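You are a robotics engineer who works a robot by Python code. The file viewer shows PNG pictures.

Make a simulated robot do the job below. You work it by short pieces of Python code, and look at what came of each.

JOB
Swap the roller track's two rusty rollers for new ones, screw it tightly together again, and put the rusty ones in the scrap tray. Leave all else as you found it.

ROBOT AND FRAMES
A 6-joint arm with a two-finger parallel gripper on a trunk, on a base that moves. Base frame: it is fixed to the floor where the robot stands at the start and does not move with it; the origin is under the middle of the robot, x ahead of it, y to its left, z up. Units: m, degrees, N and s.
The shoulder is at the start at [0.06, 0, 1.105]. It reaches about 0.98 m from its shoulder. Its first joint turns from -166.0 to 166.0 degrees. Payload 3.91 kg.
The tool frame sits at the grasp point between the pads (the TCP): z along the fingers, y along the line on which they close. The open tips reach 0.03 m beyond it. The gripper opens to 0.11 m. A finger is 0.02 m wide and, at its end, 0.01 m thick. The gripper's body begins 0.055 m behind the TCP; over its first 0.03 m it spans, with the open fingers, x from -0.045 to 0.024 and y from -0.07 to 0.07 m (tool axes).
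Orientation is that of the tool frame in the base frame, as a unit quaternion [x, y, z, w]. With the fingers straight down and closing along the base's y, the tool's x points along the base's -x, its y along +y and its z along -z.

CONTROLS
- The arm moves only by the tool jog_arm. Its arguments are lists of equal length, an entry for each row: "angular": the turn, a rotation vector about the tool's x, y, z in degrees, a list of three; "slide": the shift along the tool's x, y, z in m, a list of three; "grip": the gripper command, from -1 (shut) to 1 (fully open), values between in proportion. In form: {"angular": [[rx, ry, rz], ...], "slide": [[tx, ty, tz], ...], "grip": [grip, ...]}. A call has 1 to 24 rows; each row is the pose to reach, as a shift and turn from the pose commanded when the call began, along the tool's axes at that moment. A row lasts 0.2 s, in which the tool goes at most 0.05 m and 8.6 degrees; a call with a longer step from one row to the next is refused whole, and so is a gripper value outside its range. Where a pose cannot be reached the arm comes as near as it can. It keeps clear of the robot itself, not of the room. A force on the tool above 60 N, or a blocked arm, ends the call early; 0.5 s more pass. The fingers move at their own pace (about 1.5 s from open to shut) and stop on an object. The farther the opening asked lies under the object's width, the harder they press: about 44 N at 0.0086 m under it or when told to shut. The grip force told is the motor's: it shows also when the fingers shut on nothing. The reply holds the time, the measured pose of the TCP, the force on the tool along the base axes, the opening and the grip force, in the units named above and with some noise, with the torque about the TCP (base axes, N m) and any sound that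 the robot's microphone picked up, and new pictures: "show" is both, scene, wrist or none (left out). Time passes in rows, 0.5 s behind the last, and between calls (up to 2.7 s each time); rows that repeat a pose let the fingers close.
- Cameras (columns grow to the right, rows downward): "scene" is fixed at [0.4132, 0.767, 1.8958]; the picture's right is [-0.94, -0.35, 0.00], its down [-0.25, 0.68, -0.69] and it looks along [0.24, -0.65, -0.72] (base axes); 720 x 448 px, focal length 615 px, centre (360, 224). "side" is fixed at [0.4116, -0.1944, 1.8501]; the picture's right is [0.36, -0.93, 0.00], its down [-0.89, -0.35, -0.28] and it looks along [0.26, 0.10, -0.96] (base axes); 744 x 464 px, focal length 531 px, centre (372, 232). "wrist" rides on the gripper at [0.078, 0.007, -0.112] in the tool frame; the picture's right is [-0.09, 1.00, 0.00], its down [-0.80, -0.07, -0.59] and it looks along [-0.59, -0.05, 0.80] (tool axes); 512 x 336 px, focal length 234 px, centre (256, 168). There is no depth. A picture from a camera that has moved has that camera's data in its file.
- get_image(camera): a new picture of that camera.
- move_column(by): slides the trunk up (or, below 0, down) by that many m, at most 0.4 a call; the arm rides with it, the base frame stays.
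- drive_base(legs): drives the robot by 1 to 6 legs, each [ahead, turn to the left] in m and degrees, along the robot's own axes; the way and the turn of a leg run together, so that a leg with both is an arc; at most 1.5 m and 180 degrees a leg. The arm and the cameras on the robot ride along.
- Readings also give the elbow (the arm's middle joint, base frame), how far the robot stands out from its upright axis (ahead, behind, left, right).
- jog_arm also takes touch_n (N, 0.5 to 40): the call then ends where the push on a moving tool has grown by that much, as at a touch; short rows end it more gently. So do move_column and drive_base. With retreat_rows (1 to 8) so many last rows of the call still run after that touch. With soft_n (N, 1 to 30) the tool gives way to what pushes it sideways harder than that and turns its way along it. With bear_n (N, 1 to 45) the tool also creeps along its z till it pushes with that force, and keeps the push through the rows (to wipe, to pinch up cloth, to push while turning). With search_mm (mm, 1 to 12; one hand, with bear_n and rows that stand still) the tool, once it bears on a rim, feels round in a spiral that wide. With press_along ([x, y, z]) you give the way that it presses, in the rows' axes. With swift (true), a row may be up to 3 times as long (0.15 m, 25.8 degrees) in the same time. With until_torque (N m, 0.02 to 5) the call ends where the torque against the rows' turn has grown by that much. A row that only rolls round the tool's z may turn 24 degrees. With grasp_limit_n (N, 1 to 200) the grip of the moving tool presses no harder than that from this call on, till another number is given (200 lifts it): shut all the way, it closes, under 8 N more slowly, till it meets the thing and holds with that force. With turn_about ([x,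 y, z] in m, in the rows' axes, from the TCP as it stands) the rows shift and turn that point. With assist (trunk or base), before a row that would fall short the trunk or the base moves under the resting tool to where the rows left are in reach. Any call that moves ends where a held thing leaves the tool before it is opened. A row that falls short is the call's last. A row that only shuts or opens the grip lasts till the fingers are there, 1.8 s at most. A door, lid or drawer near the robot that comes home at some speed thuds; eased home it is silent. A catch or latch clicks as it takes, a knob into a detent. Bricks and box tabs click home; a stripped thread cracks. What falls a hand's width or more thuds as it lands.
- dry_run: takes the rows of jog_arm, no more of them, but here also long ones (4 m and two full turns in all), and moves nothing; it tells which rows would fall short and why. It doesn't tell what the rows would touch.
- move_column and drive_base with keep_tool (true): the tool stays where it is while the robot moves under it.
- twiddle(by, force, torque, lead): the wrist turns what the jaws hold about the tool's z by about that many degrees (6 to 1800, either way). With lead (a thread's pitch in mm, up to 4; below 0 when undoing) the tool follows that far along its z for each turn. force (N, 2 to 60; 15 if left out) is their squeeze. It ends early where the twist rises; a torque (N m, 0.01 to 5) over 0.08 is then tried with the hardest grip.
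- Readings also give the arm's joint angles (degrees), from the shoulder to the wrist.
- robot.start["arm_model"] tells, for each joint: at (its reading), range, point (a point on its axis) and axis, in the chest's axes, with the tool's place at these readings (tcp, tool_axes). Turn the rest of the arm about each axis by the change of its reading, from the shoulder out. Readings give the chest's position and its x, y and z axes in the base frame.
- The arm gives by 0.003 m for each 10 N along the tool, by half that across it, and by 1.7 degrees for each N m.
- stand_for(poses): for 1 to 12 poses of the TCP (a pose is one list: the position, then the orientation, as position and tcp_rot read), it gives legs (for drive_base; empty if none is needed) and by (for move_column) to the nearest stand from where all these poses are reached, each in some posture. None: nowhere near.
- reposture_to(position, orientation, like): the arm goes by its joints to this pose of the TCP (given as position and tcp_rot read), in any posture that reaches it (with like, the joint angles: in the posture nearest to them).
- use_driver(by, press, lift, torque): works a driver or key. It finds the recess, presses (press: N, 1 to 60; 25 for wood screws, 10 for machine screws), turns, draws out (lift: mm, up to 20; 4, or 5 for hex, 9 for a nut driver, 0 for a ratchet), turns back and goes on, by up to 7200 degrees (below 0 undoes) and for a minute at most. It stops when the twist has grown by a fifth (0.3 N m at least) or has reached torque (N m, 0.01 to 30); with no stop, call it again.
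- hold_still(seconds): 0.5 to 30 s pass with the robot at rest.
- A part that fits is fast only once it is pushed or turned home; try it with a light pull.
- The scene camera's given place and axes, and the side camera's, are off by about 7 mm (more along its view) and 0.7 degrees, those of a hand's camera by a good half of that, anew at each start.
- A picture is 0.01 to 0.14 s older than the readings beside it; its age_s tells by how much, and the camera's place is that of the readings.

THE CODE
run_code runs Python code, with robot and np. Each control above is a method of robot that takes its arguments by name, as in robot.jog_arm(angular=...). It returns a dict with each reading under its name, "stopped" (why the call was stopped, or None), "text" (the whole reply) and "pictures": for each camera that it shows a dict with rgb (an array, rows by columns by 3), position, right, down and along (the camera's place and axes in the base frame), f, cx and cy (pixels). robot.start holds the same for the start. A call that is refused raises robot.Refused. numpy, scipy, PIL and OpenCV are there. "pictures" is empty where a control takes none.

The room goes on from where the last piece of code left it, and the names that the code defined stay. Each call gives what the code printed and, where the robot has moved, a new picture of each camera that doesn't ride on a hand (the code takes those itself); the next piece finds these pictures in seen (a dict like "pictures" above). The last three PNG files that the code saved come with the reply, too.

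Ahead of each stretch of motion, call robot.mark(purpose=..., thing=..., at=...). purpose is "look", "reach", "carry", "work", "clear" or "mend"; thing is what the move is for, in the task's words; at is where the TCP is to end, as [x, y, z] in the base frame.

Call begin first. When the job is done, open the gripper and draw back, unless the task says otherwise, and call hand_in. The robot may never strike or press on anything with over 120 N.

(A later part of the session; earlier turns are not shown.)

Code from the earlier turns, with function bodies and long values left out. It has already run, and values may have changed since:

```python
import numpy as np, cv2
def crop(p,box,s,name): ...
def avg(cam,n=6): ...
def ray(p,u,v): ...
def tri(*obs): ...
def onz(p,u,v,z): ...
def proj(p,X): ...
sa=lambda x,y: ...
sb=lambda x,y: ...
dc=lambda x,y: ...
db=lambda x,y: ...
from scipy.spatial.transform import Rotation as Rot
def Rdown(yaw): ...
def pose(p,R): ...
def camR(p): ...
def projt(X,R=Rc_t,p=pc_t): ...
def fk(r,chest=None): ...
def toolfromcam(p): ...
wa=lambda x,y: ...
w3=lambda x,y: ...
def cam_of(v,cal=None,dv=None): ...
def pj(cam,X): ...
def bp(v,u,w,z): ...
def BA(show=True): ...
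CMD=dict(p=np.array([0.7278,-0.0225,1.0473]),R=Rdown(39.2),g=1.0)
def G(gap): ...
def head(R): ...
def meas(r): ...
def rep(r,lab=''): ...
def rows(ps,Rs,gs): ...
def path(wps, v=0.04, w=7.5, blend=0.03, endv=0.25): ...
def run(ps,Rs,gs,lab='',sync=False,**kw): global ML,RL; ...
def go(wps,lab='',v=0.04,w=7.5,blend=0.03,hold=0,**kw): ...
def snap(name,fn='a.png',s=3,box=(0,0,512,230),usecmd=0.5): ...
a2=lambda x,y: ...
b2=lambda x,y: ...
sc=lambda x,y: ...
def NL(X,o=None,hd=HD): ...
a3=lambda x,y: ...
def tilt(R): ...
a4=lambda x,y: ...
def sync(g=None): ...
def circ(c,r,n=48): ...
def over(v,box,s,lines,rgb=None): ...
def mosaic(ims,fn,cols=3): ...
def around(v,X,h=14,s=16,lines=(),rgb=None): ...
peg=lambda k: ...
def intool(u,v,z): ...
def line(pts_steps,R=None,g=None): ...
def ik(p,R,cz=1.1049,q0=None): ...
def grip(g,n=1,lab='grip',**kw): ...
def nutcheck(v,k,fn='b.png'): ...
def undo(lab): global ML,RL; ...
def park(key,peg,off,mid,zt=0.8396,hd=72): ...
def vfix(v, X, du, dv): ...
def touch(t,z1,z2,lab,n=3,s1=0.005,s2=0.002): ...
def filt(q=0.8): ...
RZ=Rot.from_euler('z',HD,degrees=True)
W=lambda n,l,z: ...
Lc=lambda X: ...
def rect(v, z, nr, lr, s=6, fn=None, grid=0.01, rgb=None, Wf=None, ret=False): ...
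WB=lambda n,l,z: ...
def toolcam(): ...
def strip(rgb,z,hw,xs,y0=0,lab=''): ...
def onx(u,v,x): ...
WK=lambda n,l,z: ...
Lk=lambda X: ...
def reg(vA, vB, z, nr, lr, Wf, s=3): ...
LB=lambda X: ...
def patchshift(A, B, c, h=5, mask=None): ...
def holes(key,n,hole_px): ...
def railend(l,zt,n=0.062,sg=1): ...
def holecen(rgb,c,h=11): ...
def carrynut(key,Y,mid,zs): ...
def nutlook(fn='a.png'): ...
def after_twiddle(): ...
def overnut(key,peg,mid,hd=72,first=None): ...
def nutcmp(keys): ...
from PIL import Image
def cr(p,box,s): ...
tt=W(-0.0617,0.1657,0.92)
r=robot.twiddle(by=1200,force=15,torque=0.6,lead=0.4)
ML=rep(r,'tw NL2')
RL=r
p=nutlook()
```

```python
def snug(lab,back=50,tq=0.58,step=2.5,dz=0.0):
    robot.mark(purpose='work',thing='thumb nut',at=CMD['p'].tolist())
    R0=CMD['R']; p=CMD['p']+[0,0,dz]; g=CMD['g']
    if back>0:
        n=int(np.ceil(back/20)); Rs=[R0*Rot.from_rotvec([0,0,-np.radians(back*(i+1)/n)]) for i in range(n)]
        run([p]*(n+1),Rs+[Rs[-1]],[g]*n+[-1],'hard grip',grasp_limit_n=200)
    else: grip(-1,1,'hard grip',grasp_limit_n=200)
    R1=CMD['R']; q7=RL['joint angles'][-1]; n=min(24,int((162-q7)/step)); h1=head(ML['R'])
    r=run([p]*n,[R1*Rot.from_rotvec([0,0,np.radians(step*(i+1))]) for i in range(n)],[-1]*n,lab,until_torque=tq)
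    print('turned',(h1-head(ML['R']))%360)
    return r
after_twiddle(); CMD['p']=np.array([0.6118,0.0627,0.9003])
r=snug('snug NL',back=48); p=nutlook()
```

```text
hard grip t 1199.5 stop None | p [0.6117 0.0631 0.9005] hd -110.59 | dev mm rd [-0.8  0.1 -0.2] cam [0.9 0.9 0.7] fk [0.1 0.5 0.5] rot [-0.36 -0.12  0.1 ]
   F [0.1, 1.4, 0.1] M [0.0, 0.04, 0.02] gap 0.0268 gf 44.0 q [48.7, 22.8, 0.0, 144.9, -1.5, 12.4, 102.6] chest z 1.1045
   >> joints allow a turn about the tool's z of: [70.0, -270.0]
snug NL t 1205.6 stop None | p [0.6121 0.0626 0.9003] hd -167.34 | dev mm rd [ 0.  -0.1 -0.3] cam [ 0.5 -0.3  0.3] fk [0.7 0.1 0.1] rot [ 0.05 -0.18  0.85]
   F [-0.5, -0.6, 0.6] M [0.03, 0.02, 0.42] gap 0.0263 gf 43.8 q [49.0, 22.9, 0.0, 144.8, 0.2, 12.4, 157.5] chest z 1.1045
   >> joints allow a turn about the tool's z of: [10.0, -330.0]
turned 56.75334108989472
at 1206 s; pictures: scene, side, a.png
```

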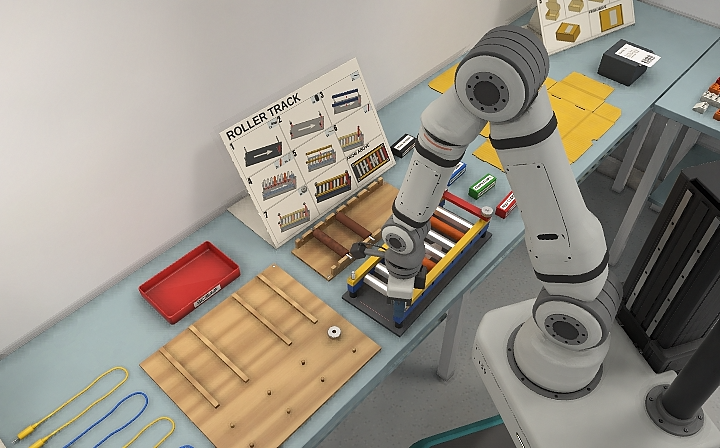

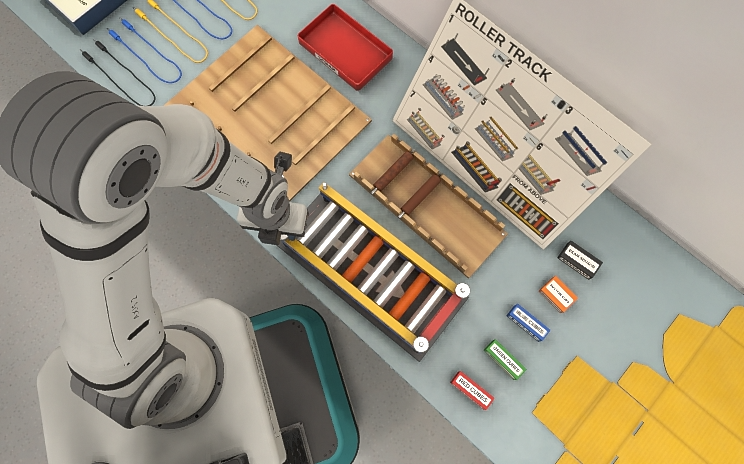

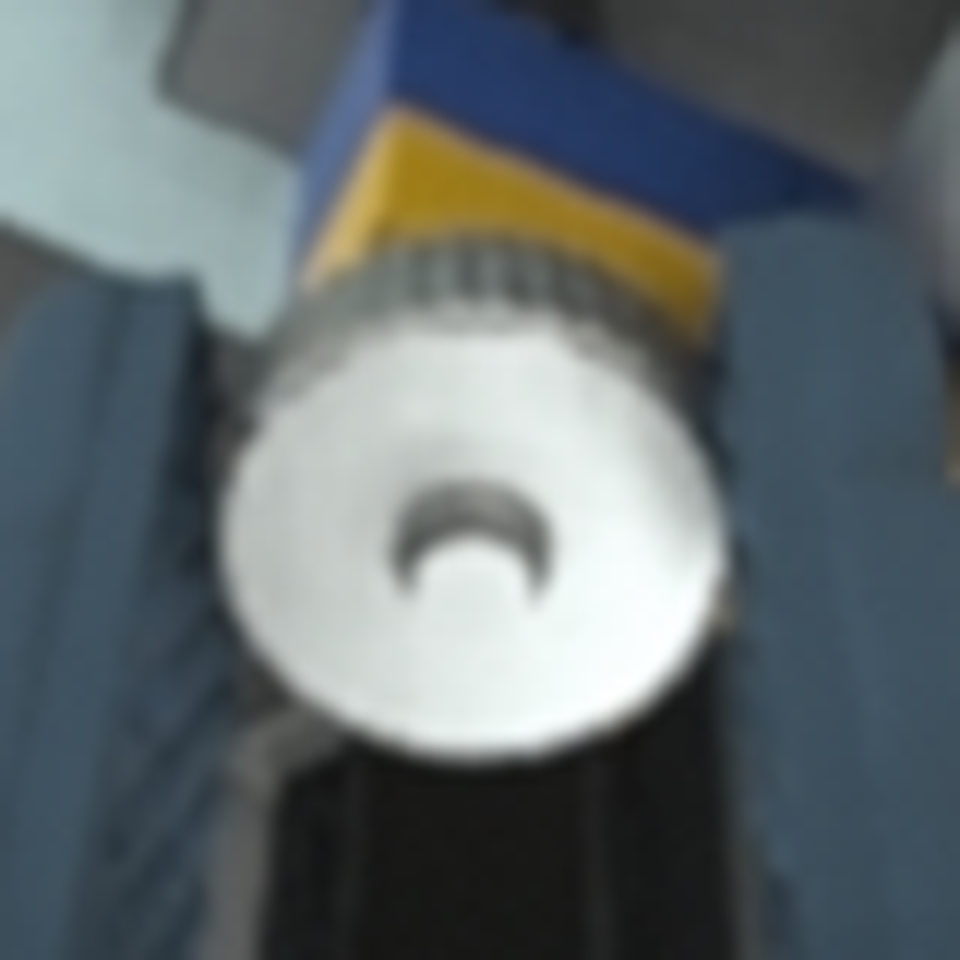

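```python
pa=avg('wrist',10); ha=head(ML['R'])
R1=CMD['R']
r=run([CMD['p']]*2,[R1*Rot.from_rotvec([0,0,np.radians(a)]) for a in (2.5,5)],[-1]*2,'snug NL',until_torque=0.3)
pb=avg('wrist',10); print(ha-head(ML['R']))
box=(236,118,274,138); s=26
im=Image.new('RGB',(38*s,20*s*2)); im.paste(cr(pa,box,s),(0,0)); im.paste(cr(pb,box,s),(0,20*s)); im.save('a.png')
for q in (pa,pb): print(np.round(q['rgb'][126:129,244:266,1].mean(0)))
```

```text
snug NL t 1206.3 stop None | p [0.6123 0.0629 0.9001] hd -172.30 | dev mm rd [ 0.2 -0.1 -0.3] cam [ 0.7  0.1 -0.6] fk [0.7 0.6 0.1] rot [ 0.03 -0.18  0.88]
   F [1.1, 0.1, 0.2] M [0.0, -0.03, 0.48] gap 0.027 gf 44.2 q [48.9, 22.9, 0.0, 144.8, 0.1, 12.4, 162.6] chest z 1.1045
   >> joints allow a turn about the tool's z of: [10.0, -340.0]
4.96449646685457
[137. 124. 115. 117. 118. 107. 105. 116. 115.  98.  96. 109. 108.  94.
  92.  98.  93.  82.  86.  88.  86.  90.]
[129. 118. 121. 118. 106. 103. 108. 103.  96. 101. 107. 102.  90.  92.
  95.  86.  80.  86.  86.  78.  83.  91.]
at 1206 s; pictures: scene, side, a.png
```

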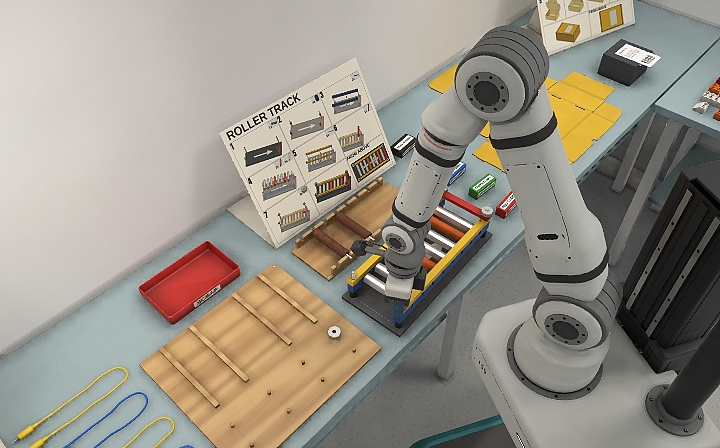

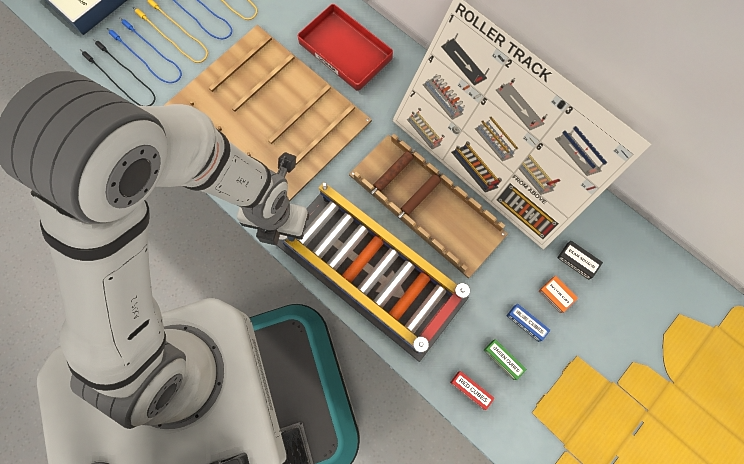

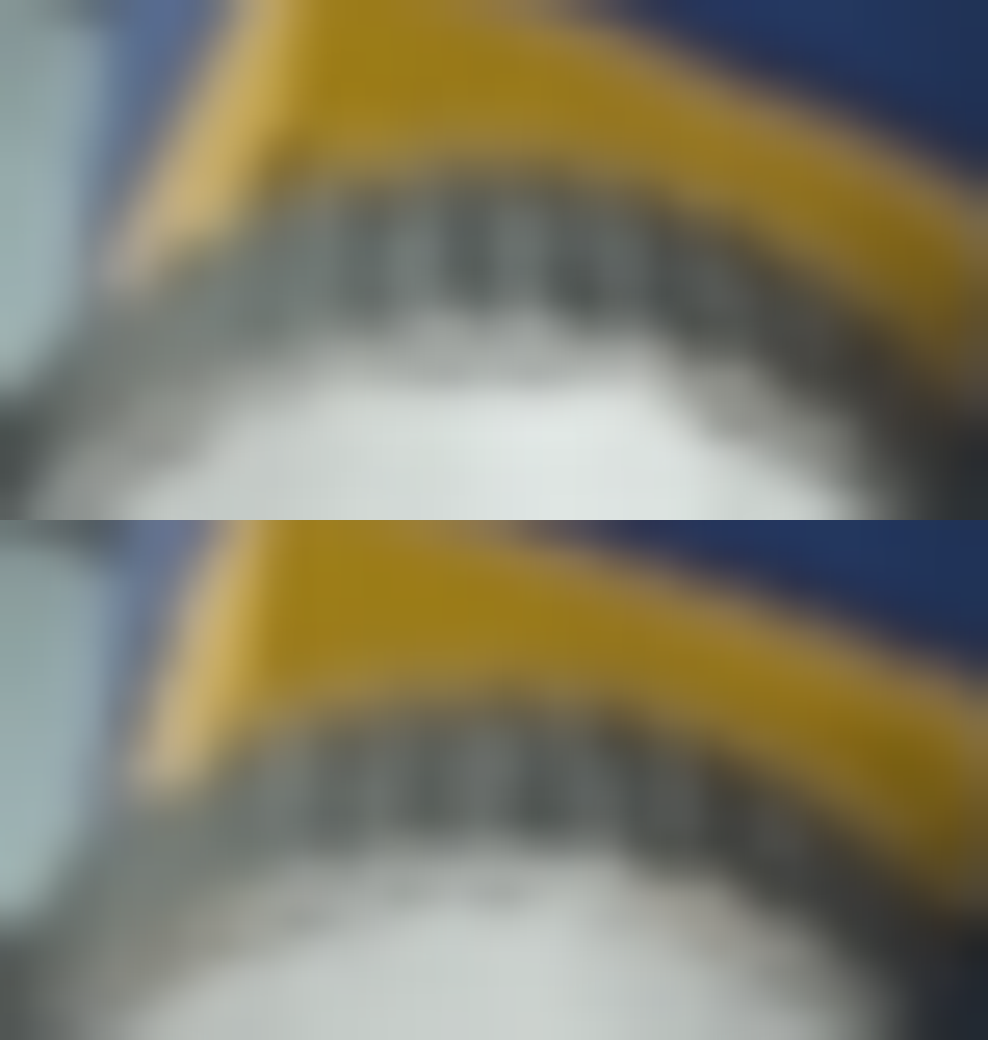

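```python
CMD['R']=ML['R']; CMD['var']=0.5**2
robot.mark(purpose='clear',thing='thumb nut',at=(CMD['p']+[0,0,0.035]).tolist())
grip(G(0.040),1,'let go')
h0=head(CMD['R'])%360; print(h0)
Y=overnut('FL','p2',[(W(0.015,0.255,0.925),Rdown(243),None)],hd=252,first=Rdown(h0+5))
```

```text
let go t 1206.8 stop None | p [0.6124 0.0627 0.9001] hd -173.23 | dev mm rd [ 0.2 -0.1 -0.5] cam [ 0.9 -0.8 -0.2] fk [1.1 0.5 0.1] rot [-0.05 -0.05 -0.93]
   F [0.1, -0.3, 0.5] M [0.01, -0.02, 0.03] gap 0.0406 gf 0.0 q [48.9, 22.9, 0.0, 144.8, 0.1, 12.3, 163.5] chest z 1.1045
   >> joints allow a turn about the tool's z of: [10.0, -340.0]
187.69629691621557
over nut FL t 1209.5 stop None | p [0.7299 0.1314 0.8615] hd -109.21 | dev mm rd [ 2.5 -3.1 -1.2] cam [ 2.6 -4.  -0.4] fk [ 2.7 -2.9  0.4] rot [-0.18  0.23 -1.21]
   F [0.5, -0.2, 0.1] M [0.02, -0.02, 0.0] gap 0.0406 gf 0.0 q [36.8, 36.1, 0.0, 125.3, -0.6, 18.8, 112.3] chest z 1.1045
   >> joints allow a turn about the tool's z of: [60.0, -280.0]
nut at [0.7274 0.1351 0.8217] off peg mm [0.07 0.5  0.  ] [10.0389 11.3354]
at 1209 s; pictures: scene, side, a.png
```

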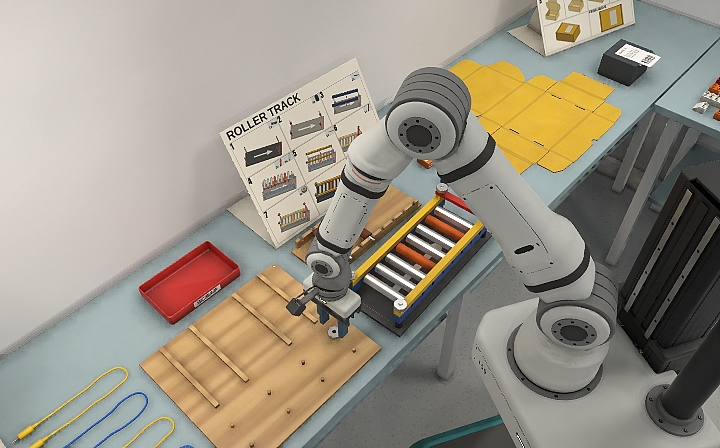

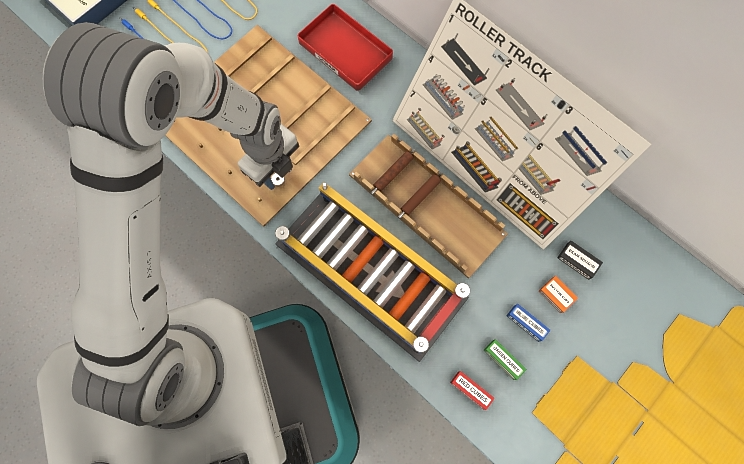

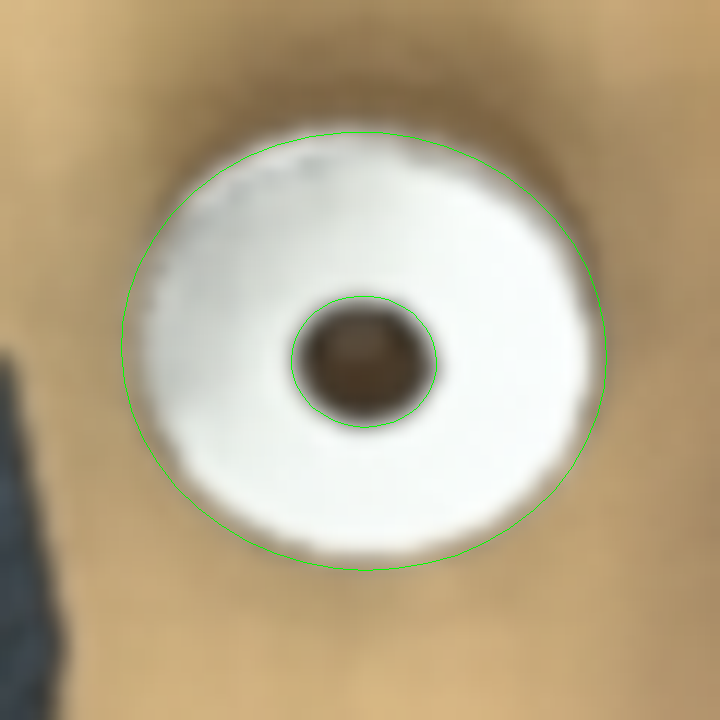

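```python
rel=CMD['R'].inv().apply(Y-CMD['p'])
e=(ML['R']*CMD['R'].inv()).as_rotvec(); CMD['R']=Rot.from_rotvec([0,0,e[2]])*CMD['R']; CMD['p']=CMD['p']+0.8*(ML['p']-CMD['p'])
Y=CMD['p']+CMD['R'].apply(rel); print(Y,tilt(CMD['R']),head(CMD['R']))
Y=Y+RZ.apply([0,0.0002,0])
o,X=carrynut('FL',Y,[(W(0.033,0.250,0.940),None,None)],0.8875)
print(Lc(CMD['p']),Lc(X))
```

```text
[0.7278 0.1347 0.8216] [-0.12 -0.09] -109.21183914844545
at nut t 1210.5 stop None | p [0.7277 0.1352 0.8401] hd -109.25 | dev mm rd [-0.1 -0.3 -0.3] cam [0.6 0.2 0.1] fk [-0.6  1.1  0.5] rot [-0.16  0.1  -0.03]
   F [0.5, 0.9, 0.8] M [-0.01, -0.04, 0.0] gap 0.0406 gf 0.1 q [36.2, 39.1, 0.0, 125.3, -0.7, 15.8, 113.0] chest z 1.1045
   >> joints allow a turn about the tool's z of: [60.0, -280.0]
grip nut t 1211.9 stop None | p [0.7276 0.1352 0.84  ] hd -109.29 | dev mm rd [-0.1 -0.5 -0.4] cam [0.6 0.1 0. ] fk [-0.5  0.8  0.4] rot [-0.17  0.1  -0.07]
   F [-0.03, 0.25, 0.2] M [-0.02, 0.01, -0.01] gap 0.0271 gf 17.1 q [36.2, 39.1, 0.0, 125.3, -0.8, 15.8, 113.2] chest z 1.1045
   >> joints allow a turn about the tool's z of: [60.0, -280.0]
over stud FL t 1213.8 stop None | p [0.7289 0.024  0.9477] hd -109.29 | dev mm rd [-0.9 -0.4 -1.2] cam [-1.  -0.1  1.4] fk [ 0.2 -0.1  0.5] rot [-0.17  0.12 -0.08]
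   F [-0.4, -0.3, -0.4] M [0.03, 0.0, 0.05] gap 0.0271 gf 16.6 q [51.3, 25.3, 0.0, 123.6, -0.5, 31.2, 97.7] chest z 1.1045
   >> joints allow a turn about the tool's z of: [70.0, -270.0]
nut in tool [-0.0006 -0.0003  0.0183] [254.1621 149.0814] [10.7988 12.6405]
[0.0616 0.1648 0.9477] [0.062  0.1651 0.8875]
at 1214 s; pictures: scene, side, a.png, b.png
```

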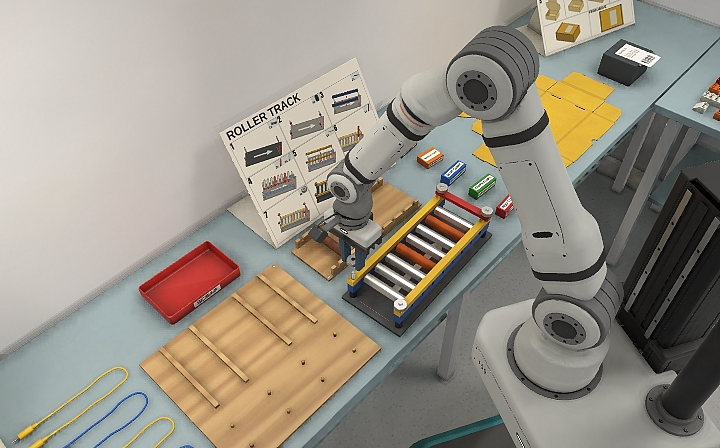

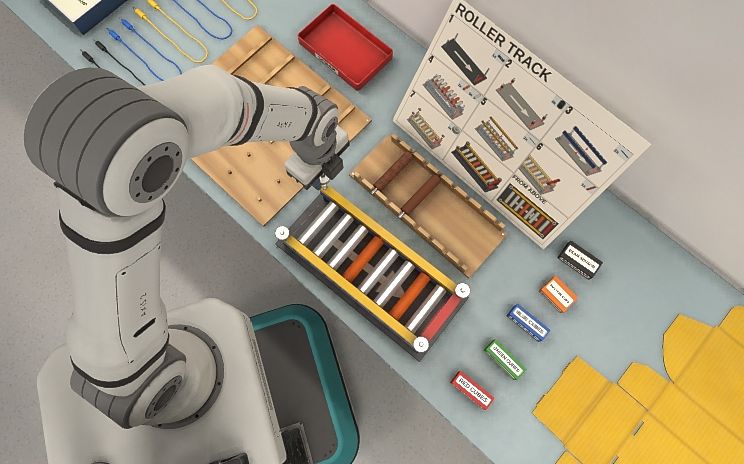

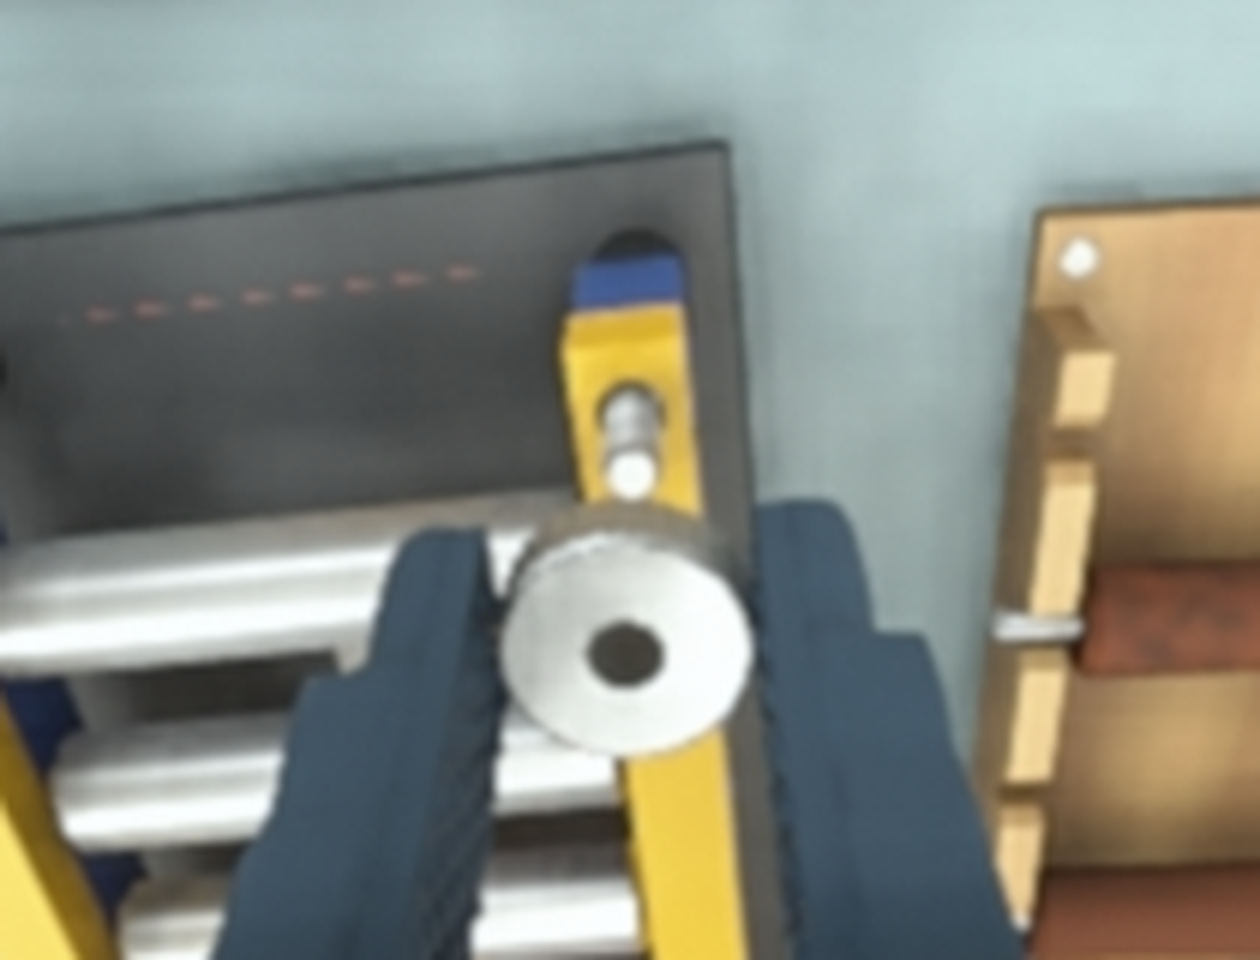

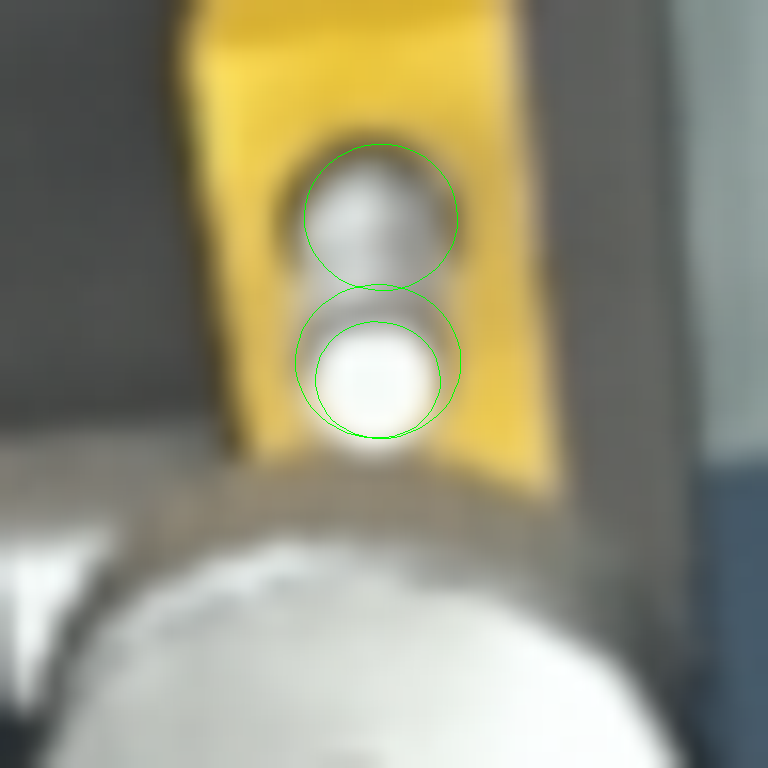

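```python
tt=W(0.0621,0.1655,0.92)
run(*line([([tt[0],tt[1],0.928],0.005),([tt[0],tt[1],0.900],0.002)]),'nut on FL',touch_n=5,grasp_limit_n=200); CMD['p'][:2]=tt[:2]
print(Lc(ML['p']))
p=nutlook(); print(holecen(p['rgb'],[254.3,149]))
```

```text
nut on FL t 1217.7 stop stopped in row 17: the force on the tool changed by as much as was asked; the commanded pose now lies on the row's line, as far along as the tool got | p [0.7301 0.025  0.9066] hd -109.29 | dev mm rd [0.4 0.7 5.9] cam [ 0.5 -0.3  7.2] fk [0.5 0.4 7.1] rot [-0.09  0.09 -0.08]
   F [-0.4, 0.6, 1.3] M [-0.01, 0.02, 0.01] gap 0.027 gf 42.0 q [51.2, 30.6, 0.0, 124.0, -0.5, 25.5, 97.9] chest z 1.1045
   >> joints allow a turn about the tool's z of: [70.0, -270.0]
   >> stopped in row 17: the force on the tool changed by as much as was asked; the commanded pose now lies on the row's line, as far along as the tool got
   (synced)
[0.0624 0.166  0.9066]
(array([254.135 , 148.9005]), array([10.8749, 12.5323]))
at 1218 s; pictures: scene, side, a.png
```

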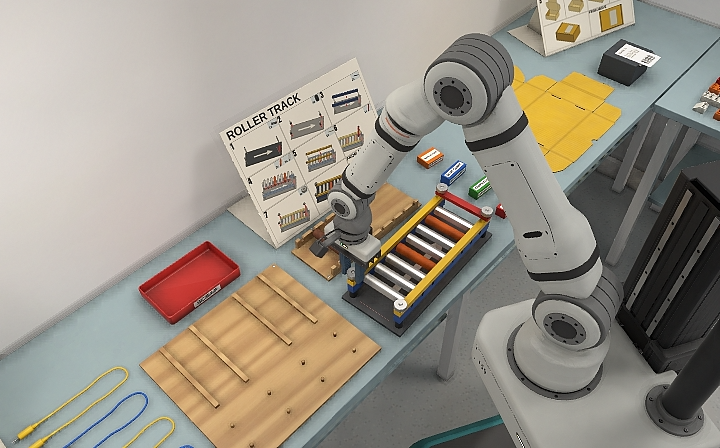

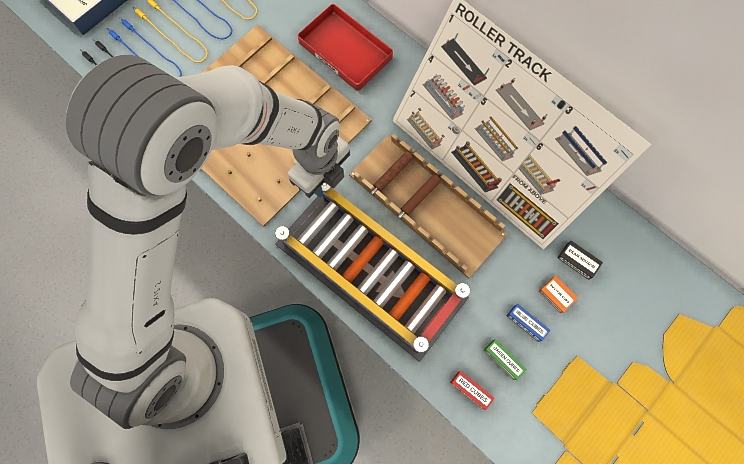

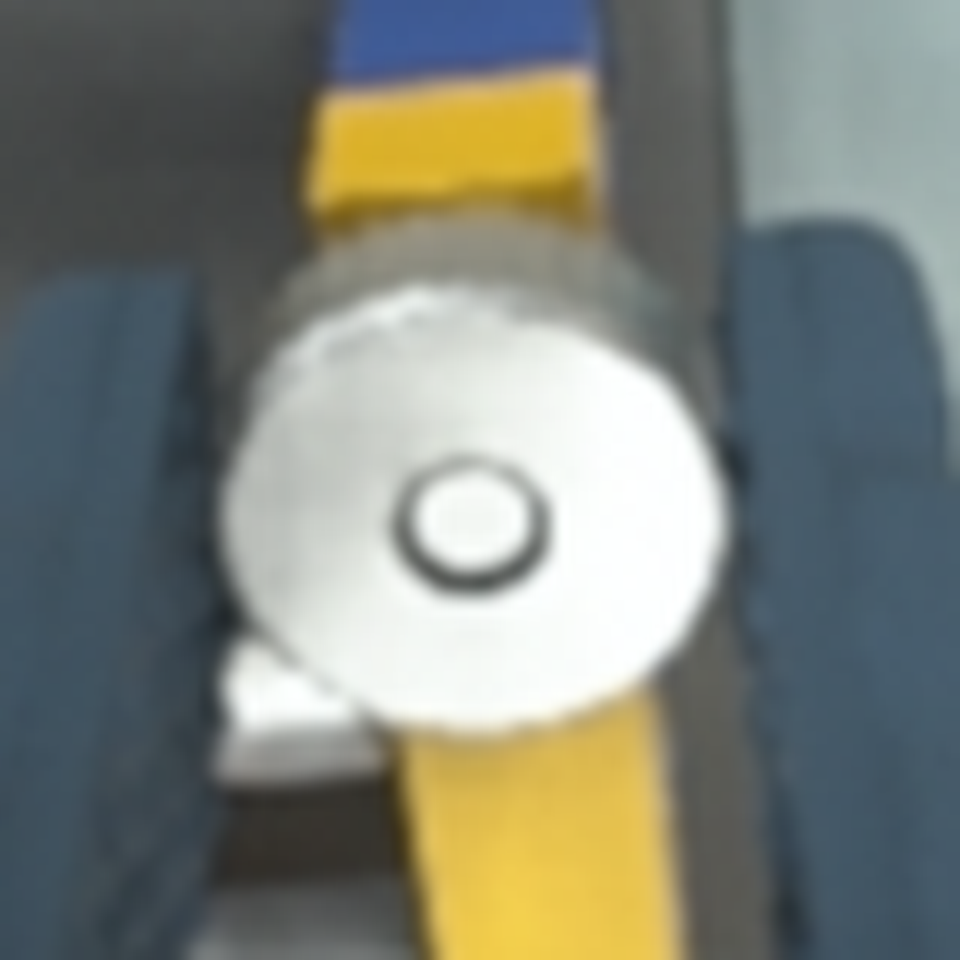

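```python
robot.mark(purpose='work',thing='thumb nut',at=[0.7295,0.0245,0.901])
r=robot.twiddle(by=1800,force=15,torque=0.6,lead=1.25); ML=rep(r,'tw FL'); RL=r; p=nutlook(); print(Lc(ML['p']),tilt(ML['R']))
```

```text
tw FL t 1276.3 stop None | p [0.7294 0.0245 0.9029] hd -159.65 | dev mm rd [-0.2 -0.  -3.5] cam [ 0.3 -0.3 -3.5] fk [-0.5 -0.3 -4.1] rot [ -0.06   0.79 -50.44]
   F [-0.09, -0.05, 0.12] M [-0.04, -0.02, 0.03] gap 0.0425 gf 0.1 q [51.5, 31.4, 0.0, 123.6, 0.4, 26.0, 147.1] chest z 1.1045
   >> fingers rolled: 950.0
   >> strokes: 6
[0.0619 0.1653 0.9029] [-0.86  0.31]
at 1276 s; pictures: scene, side, a.png
```

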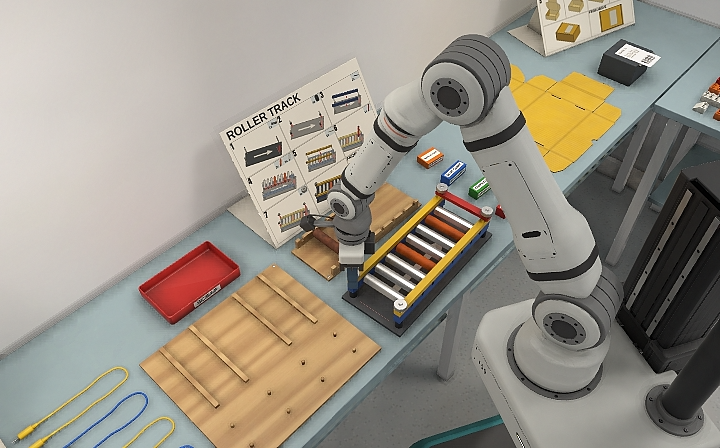

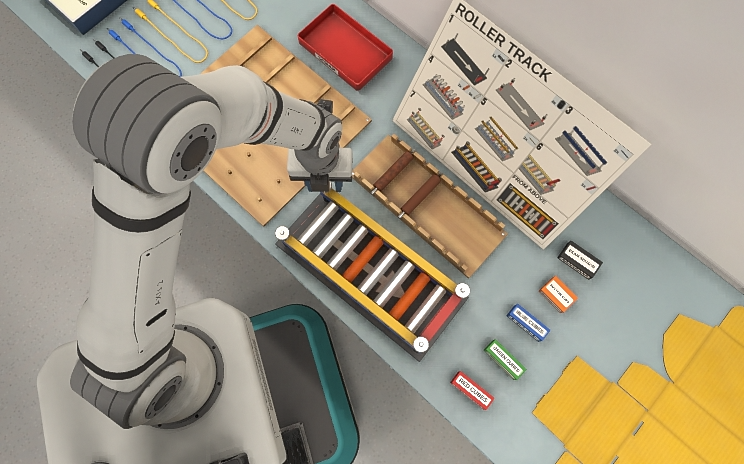

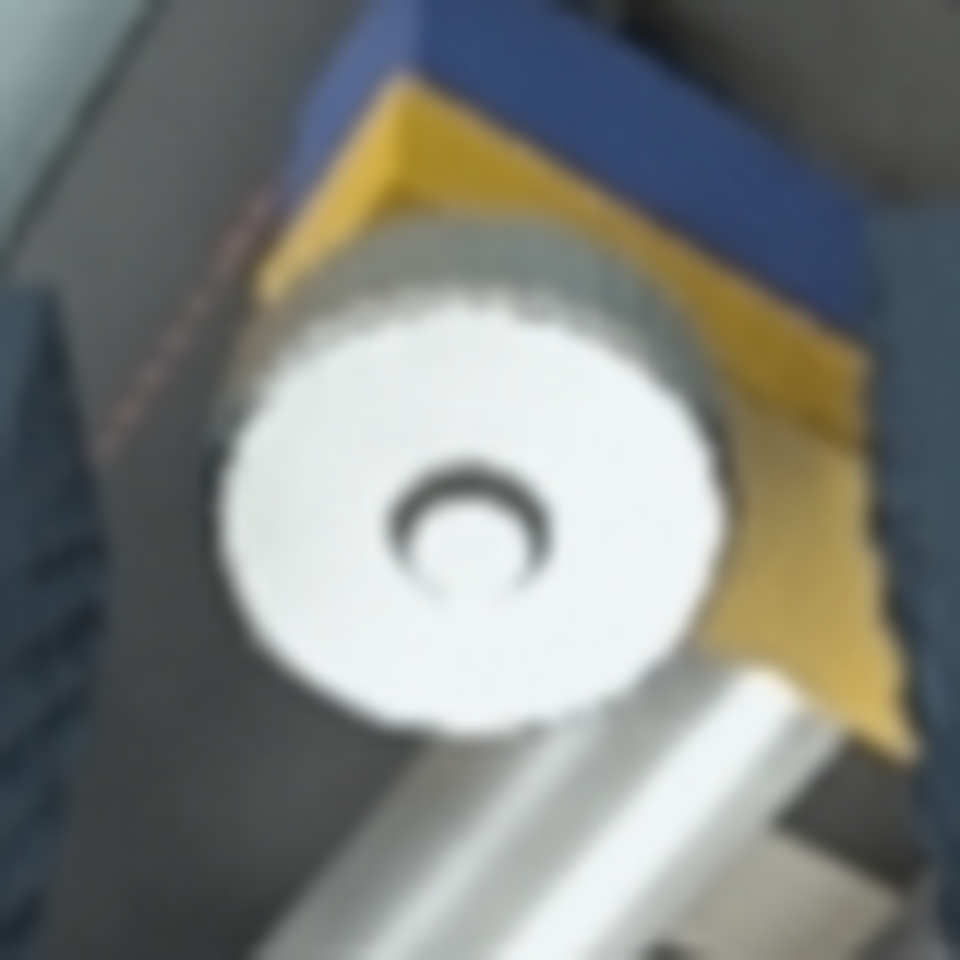

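```python
r=robot.twiddle(by=1200,force=15,torque=0.6,lead=0.6); ML=rep(r,'tw FL2'); RL=r; p=nutlook(); print(Lc(ML['p']),tilt(ML['R']))
```

```text
tw FL2 t 1352.0 stop it turns too hard, or the strokes slip, at about 0.37 N m | p [0.7294 0.0238 0.9006] hd -135.34 | dev mm rd [-0.9 -1.4 -6.1] cam [ 0.9 -0.6 -5.9] fk [ 0.  -0.1 -5.9] rot [ -0.11   0.59 -26.13]
   F [0.01, 0.07, 0.11] M [0.01, 0.03, -0.01] gap 0.0432 gf 0.0 q [51.3, 31.6, 0.0, 123.7, -0.4, 25.4, 123.7] chest z 1.1045
   >> fingers rolled: 811.0
   >> strokes: 8
   >> stopped: it turns too hard, or the strokes slip, at about 0.37 N m
[0.0621 0.1647 0.9006] [-0.74  0.  ]
at 1352 s; pictures: scene, side, a.png
```

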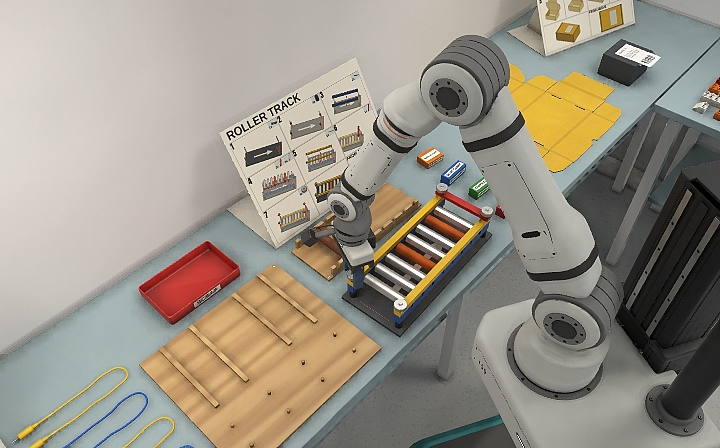

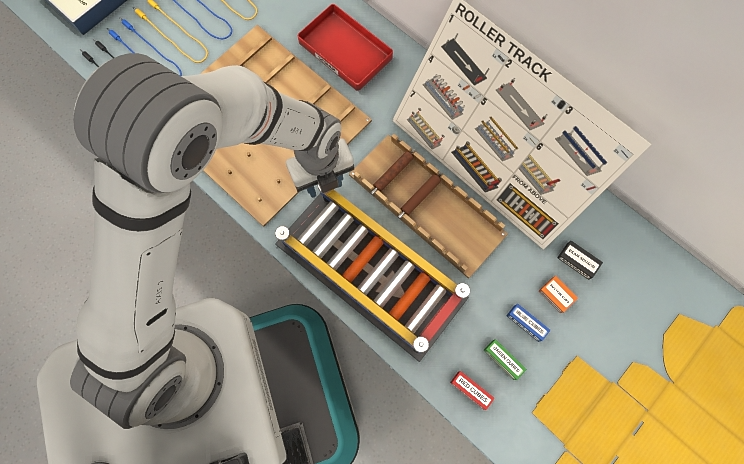

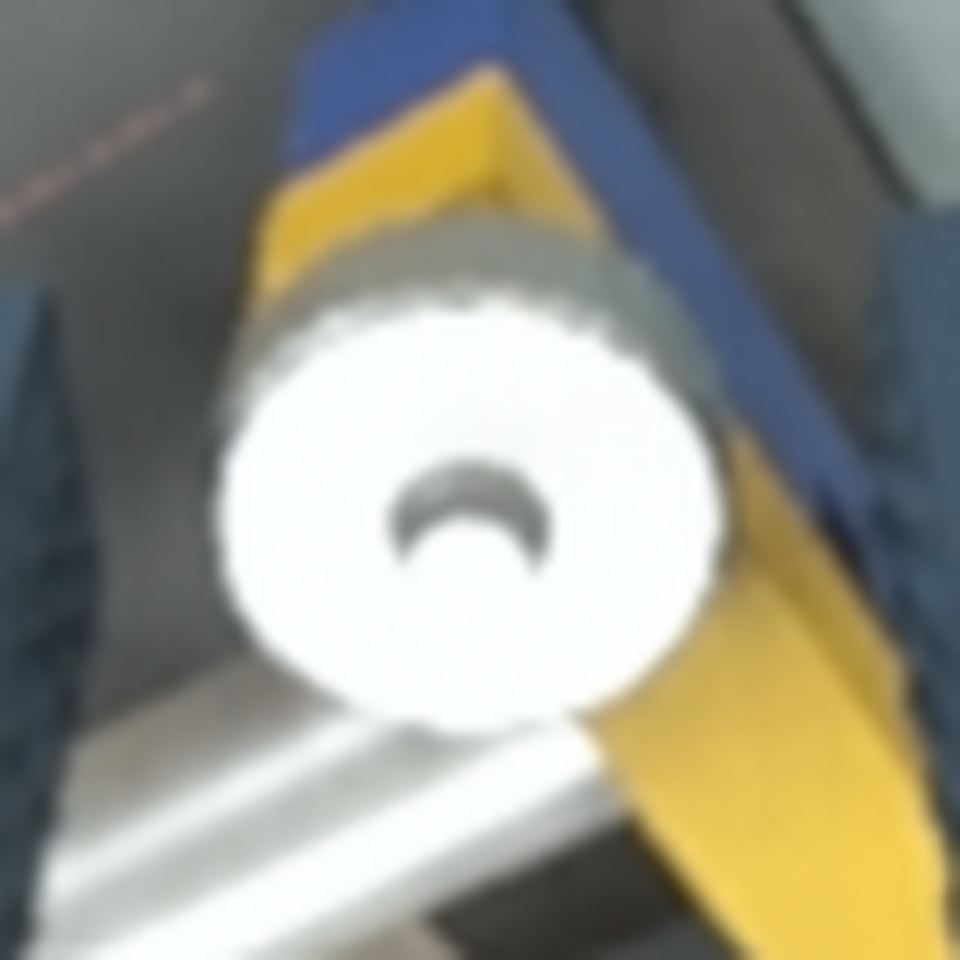

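```python
after_twiddle()
r=snug('snug FL',back=0); p=nutlook()
```

```text
hard grip t 1352.8 stop None | p [0.7295 0.0239 0.9005] hd -135.34 | dev mm rd [-0.6 -0.5 -0.3] cam [ 1.2  0.2 -0.1] fk [0.3 0.7 0.1] rot [-0.  0.  0.]
   F [-0.05, -0.01, 0.02] M [-0.01, 0.0, 0.03] gap 0.026 gf 43.9 q [51.3, 31.6, 0.0, 123.7, -0.4, 25.4, 123.7] chest z 1.1045
   >> joints allow a turn about the tool's z of: [50.0, -290.0]
snug FL t 1357.4 stop None | p [0.7294 0.0239 0.9003] hd -172.26 | dev mm rd [-0.4 -0.5 -0.3] cam [ 1.5  0.2 -0.2] fk [-0.2  0.9 -0.4] rot [0.03 0.26 0.58]
   F [0.1, -0.7, -0.7] M [-0.03, -0.01, 0.19] gap 0.0261 gf 43.9 q [51.3, 31.7, 0.0, 123.6, -0.3, 25.7, 160.5] chest z 1.1045
   >> joints allow a turn about the tool's z of: [10.0, -330.0]
turned 36.9253906747806
at 1357 s; pictures: scene, side, a.png
```

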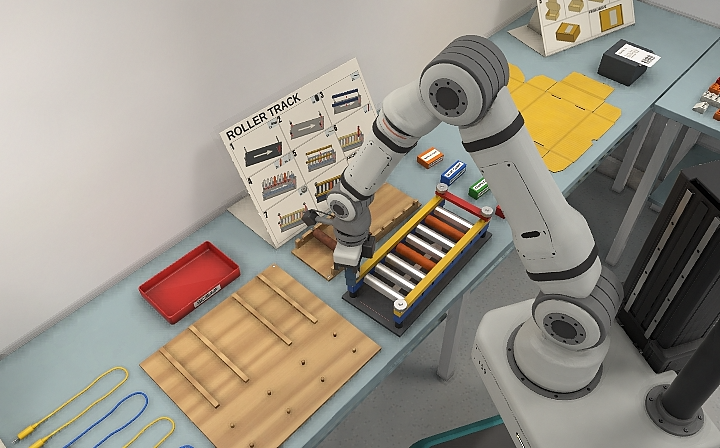

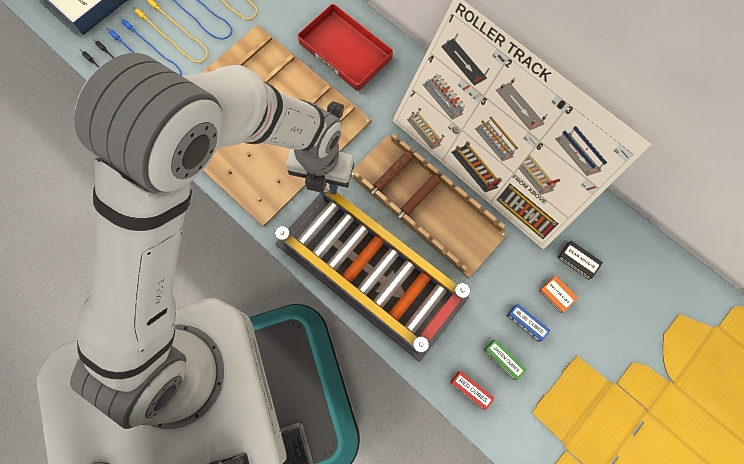

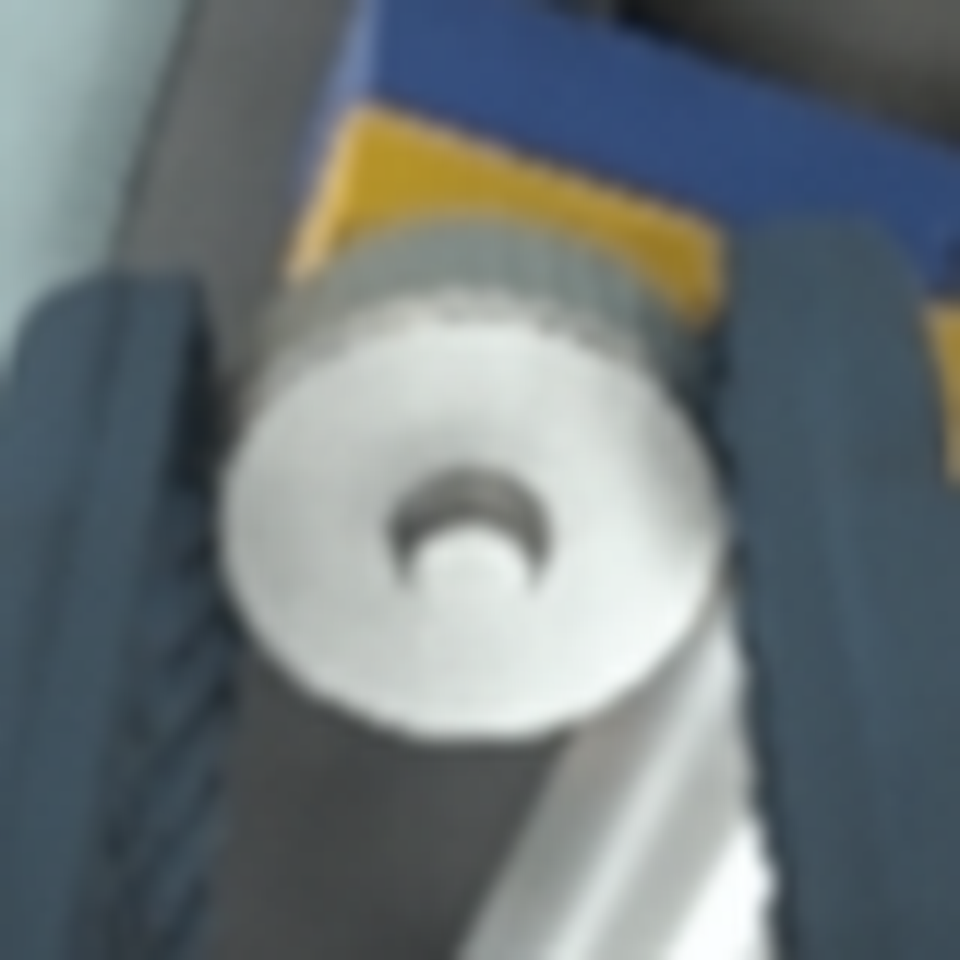

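```python
pa=avg('wrist',24); ha=head(ML['R'])
R1=CMD['R']
r=run([CMD['p']]*2,[R1*Rot.from_rotvec([0,0,np.radians(a)]) for a in (2.5,5)],[-1]*2,'snug FL',until_torque=0.45)
pb=avg('wrist',24); print(ha-head(ML['R']))
box=(236,116,274,136); s=26
def enh(p):
    a=p['rgb'].astype(float); return {'rgb':np.clip((a-115)*3+128,0,255)}
im=Image.new('RGB',(38*s,20*s*2)); im.paste(cr(enh(pa),box,s),(0,0)); im.paste(cr(enh(pb),box,s),(0,20*s)); im.save('a.png')
for q in (pa,pb): print(np.round(q['rgb'][125:128,244:266,1].mean(0),1))
```

```text
snug FL t 1358.2 stop None | p [0.7294 0.0239 0.9003] hd -176.94 | dev mm rd [-0.3 -0.5 -0.3] cam [ 0.8 -0.  -0.4] fk [-0.2  1.1 -0.4] rot [0.12 0.19 0.9 ]
   F [-0.5, -0.9, -3.3] M [0.01, 0.0, 0.49] gap 0.0261 gf 43.9 q [51.3, 31.7, 0.0, 123.6, -0.2, 25.7, 165.1] chest z 1.1045
   >> joints allow a turn about the tool's z of: [0.0, -340.0]
4.6766763563610425
[138.  140.  140.  140.  139.7 139.  139.  138.7 139.  137.7 138.3 139.7
 138.7 135.3 137.  139.  137.  132.  132.3 132.7 127.7 125.7]
[133.  137.  137.7 137.7 138.3 138.3 138.  137.7 138.  137.7 137.  137.7
 137.  134.  135.7 137.7 135.  129.  130.3 130.3 124.  123.7]
at 1358 s; pictures: scene, side, a.png
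```

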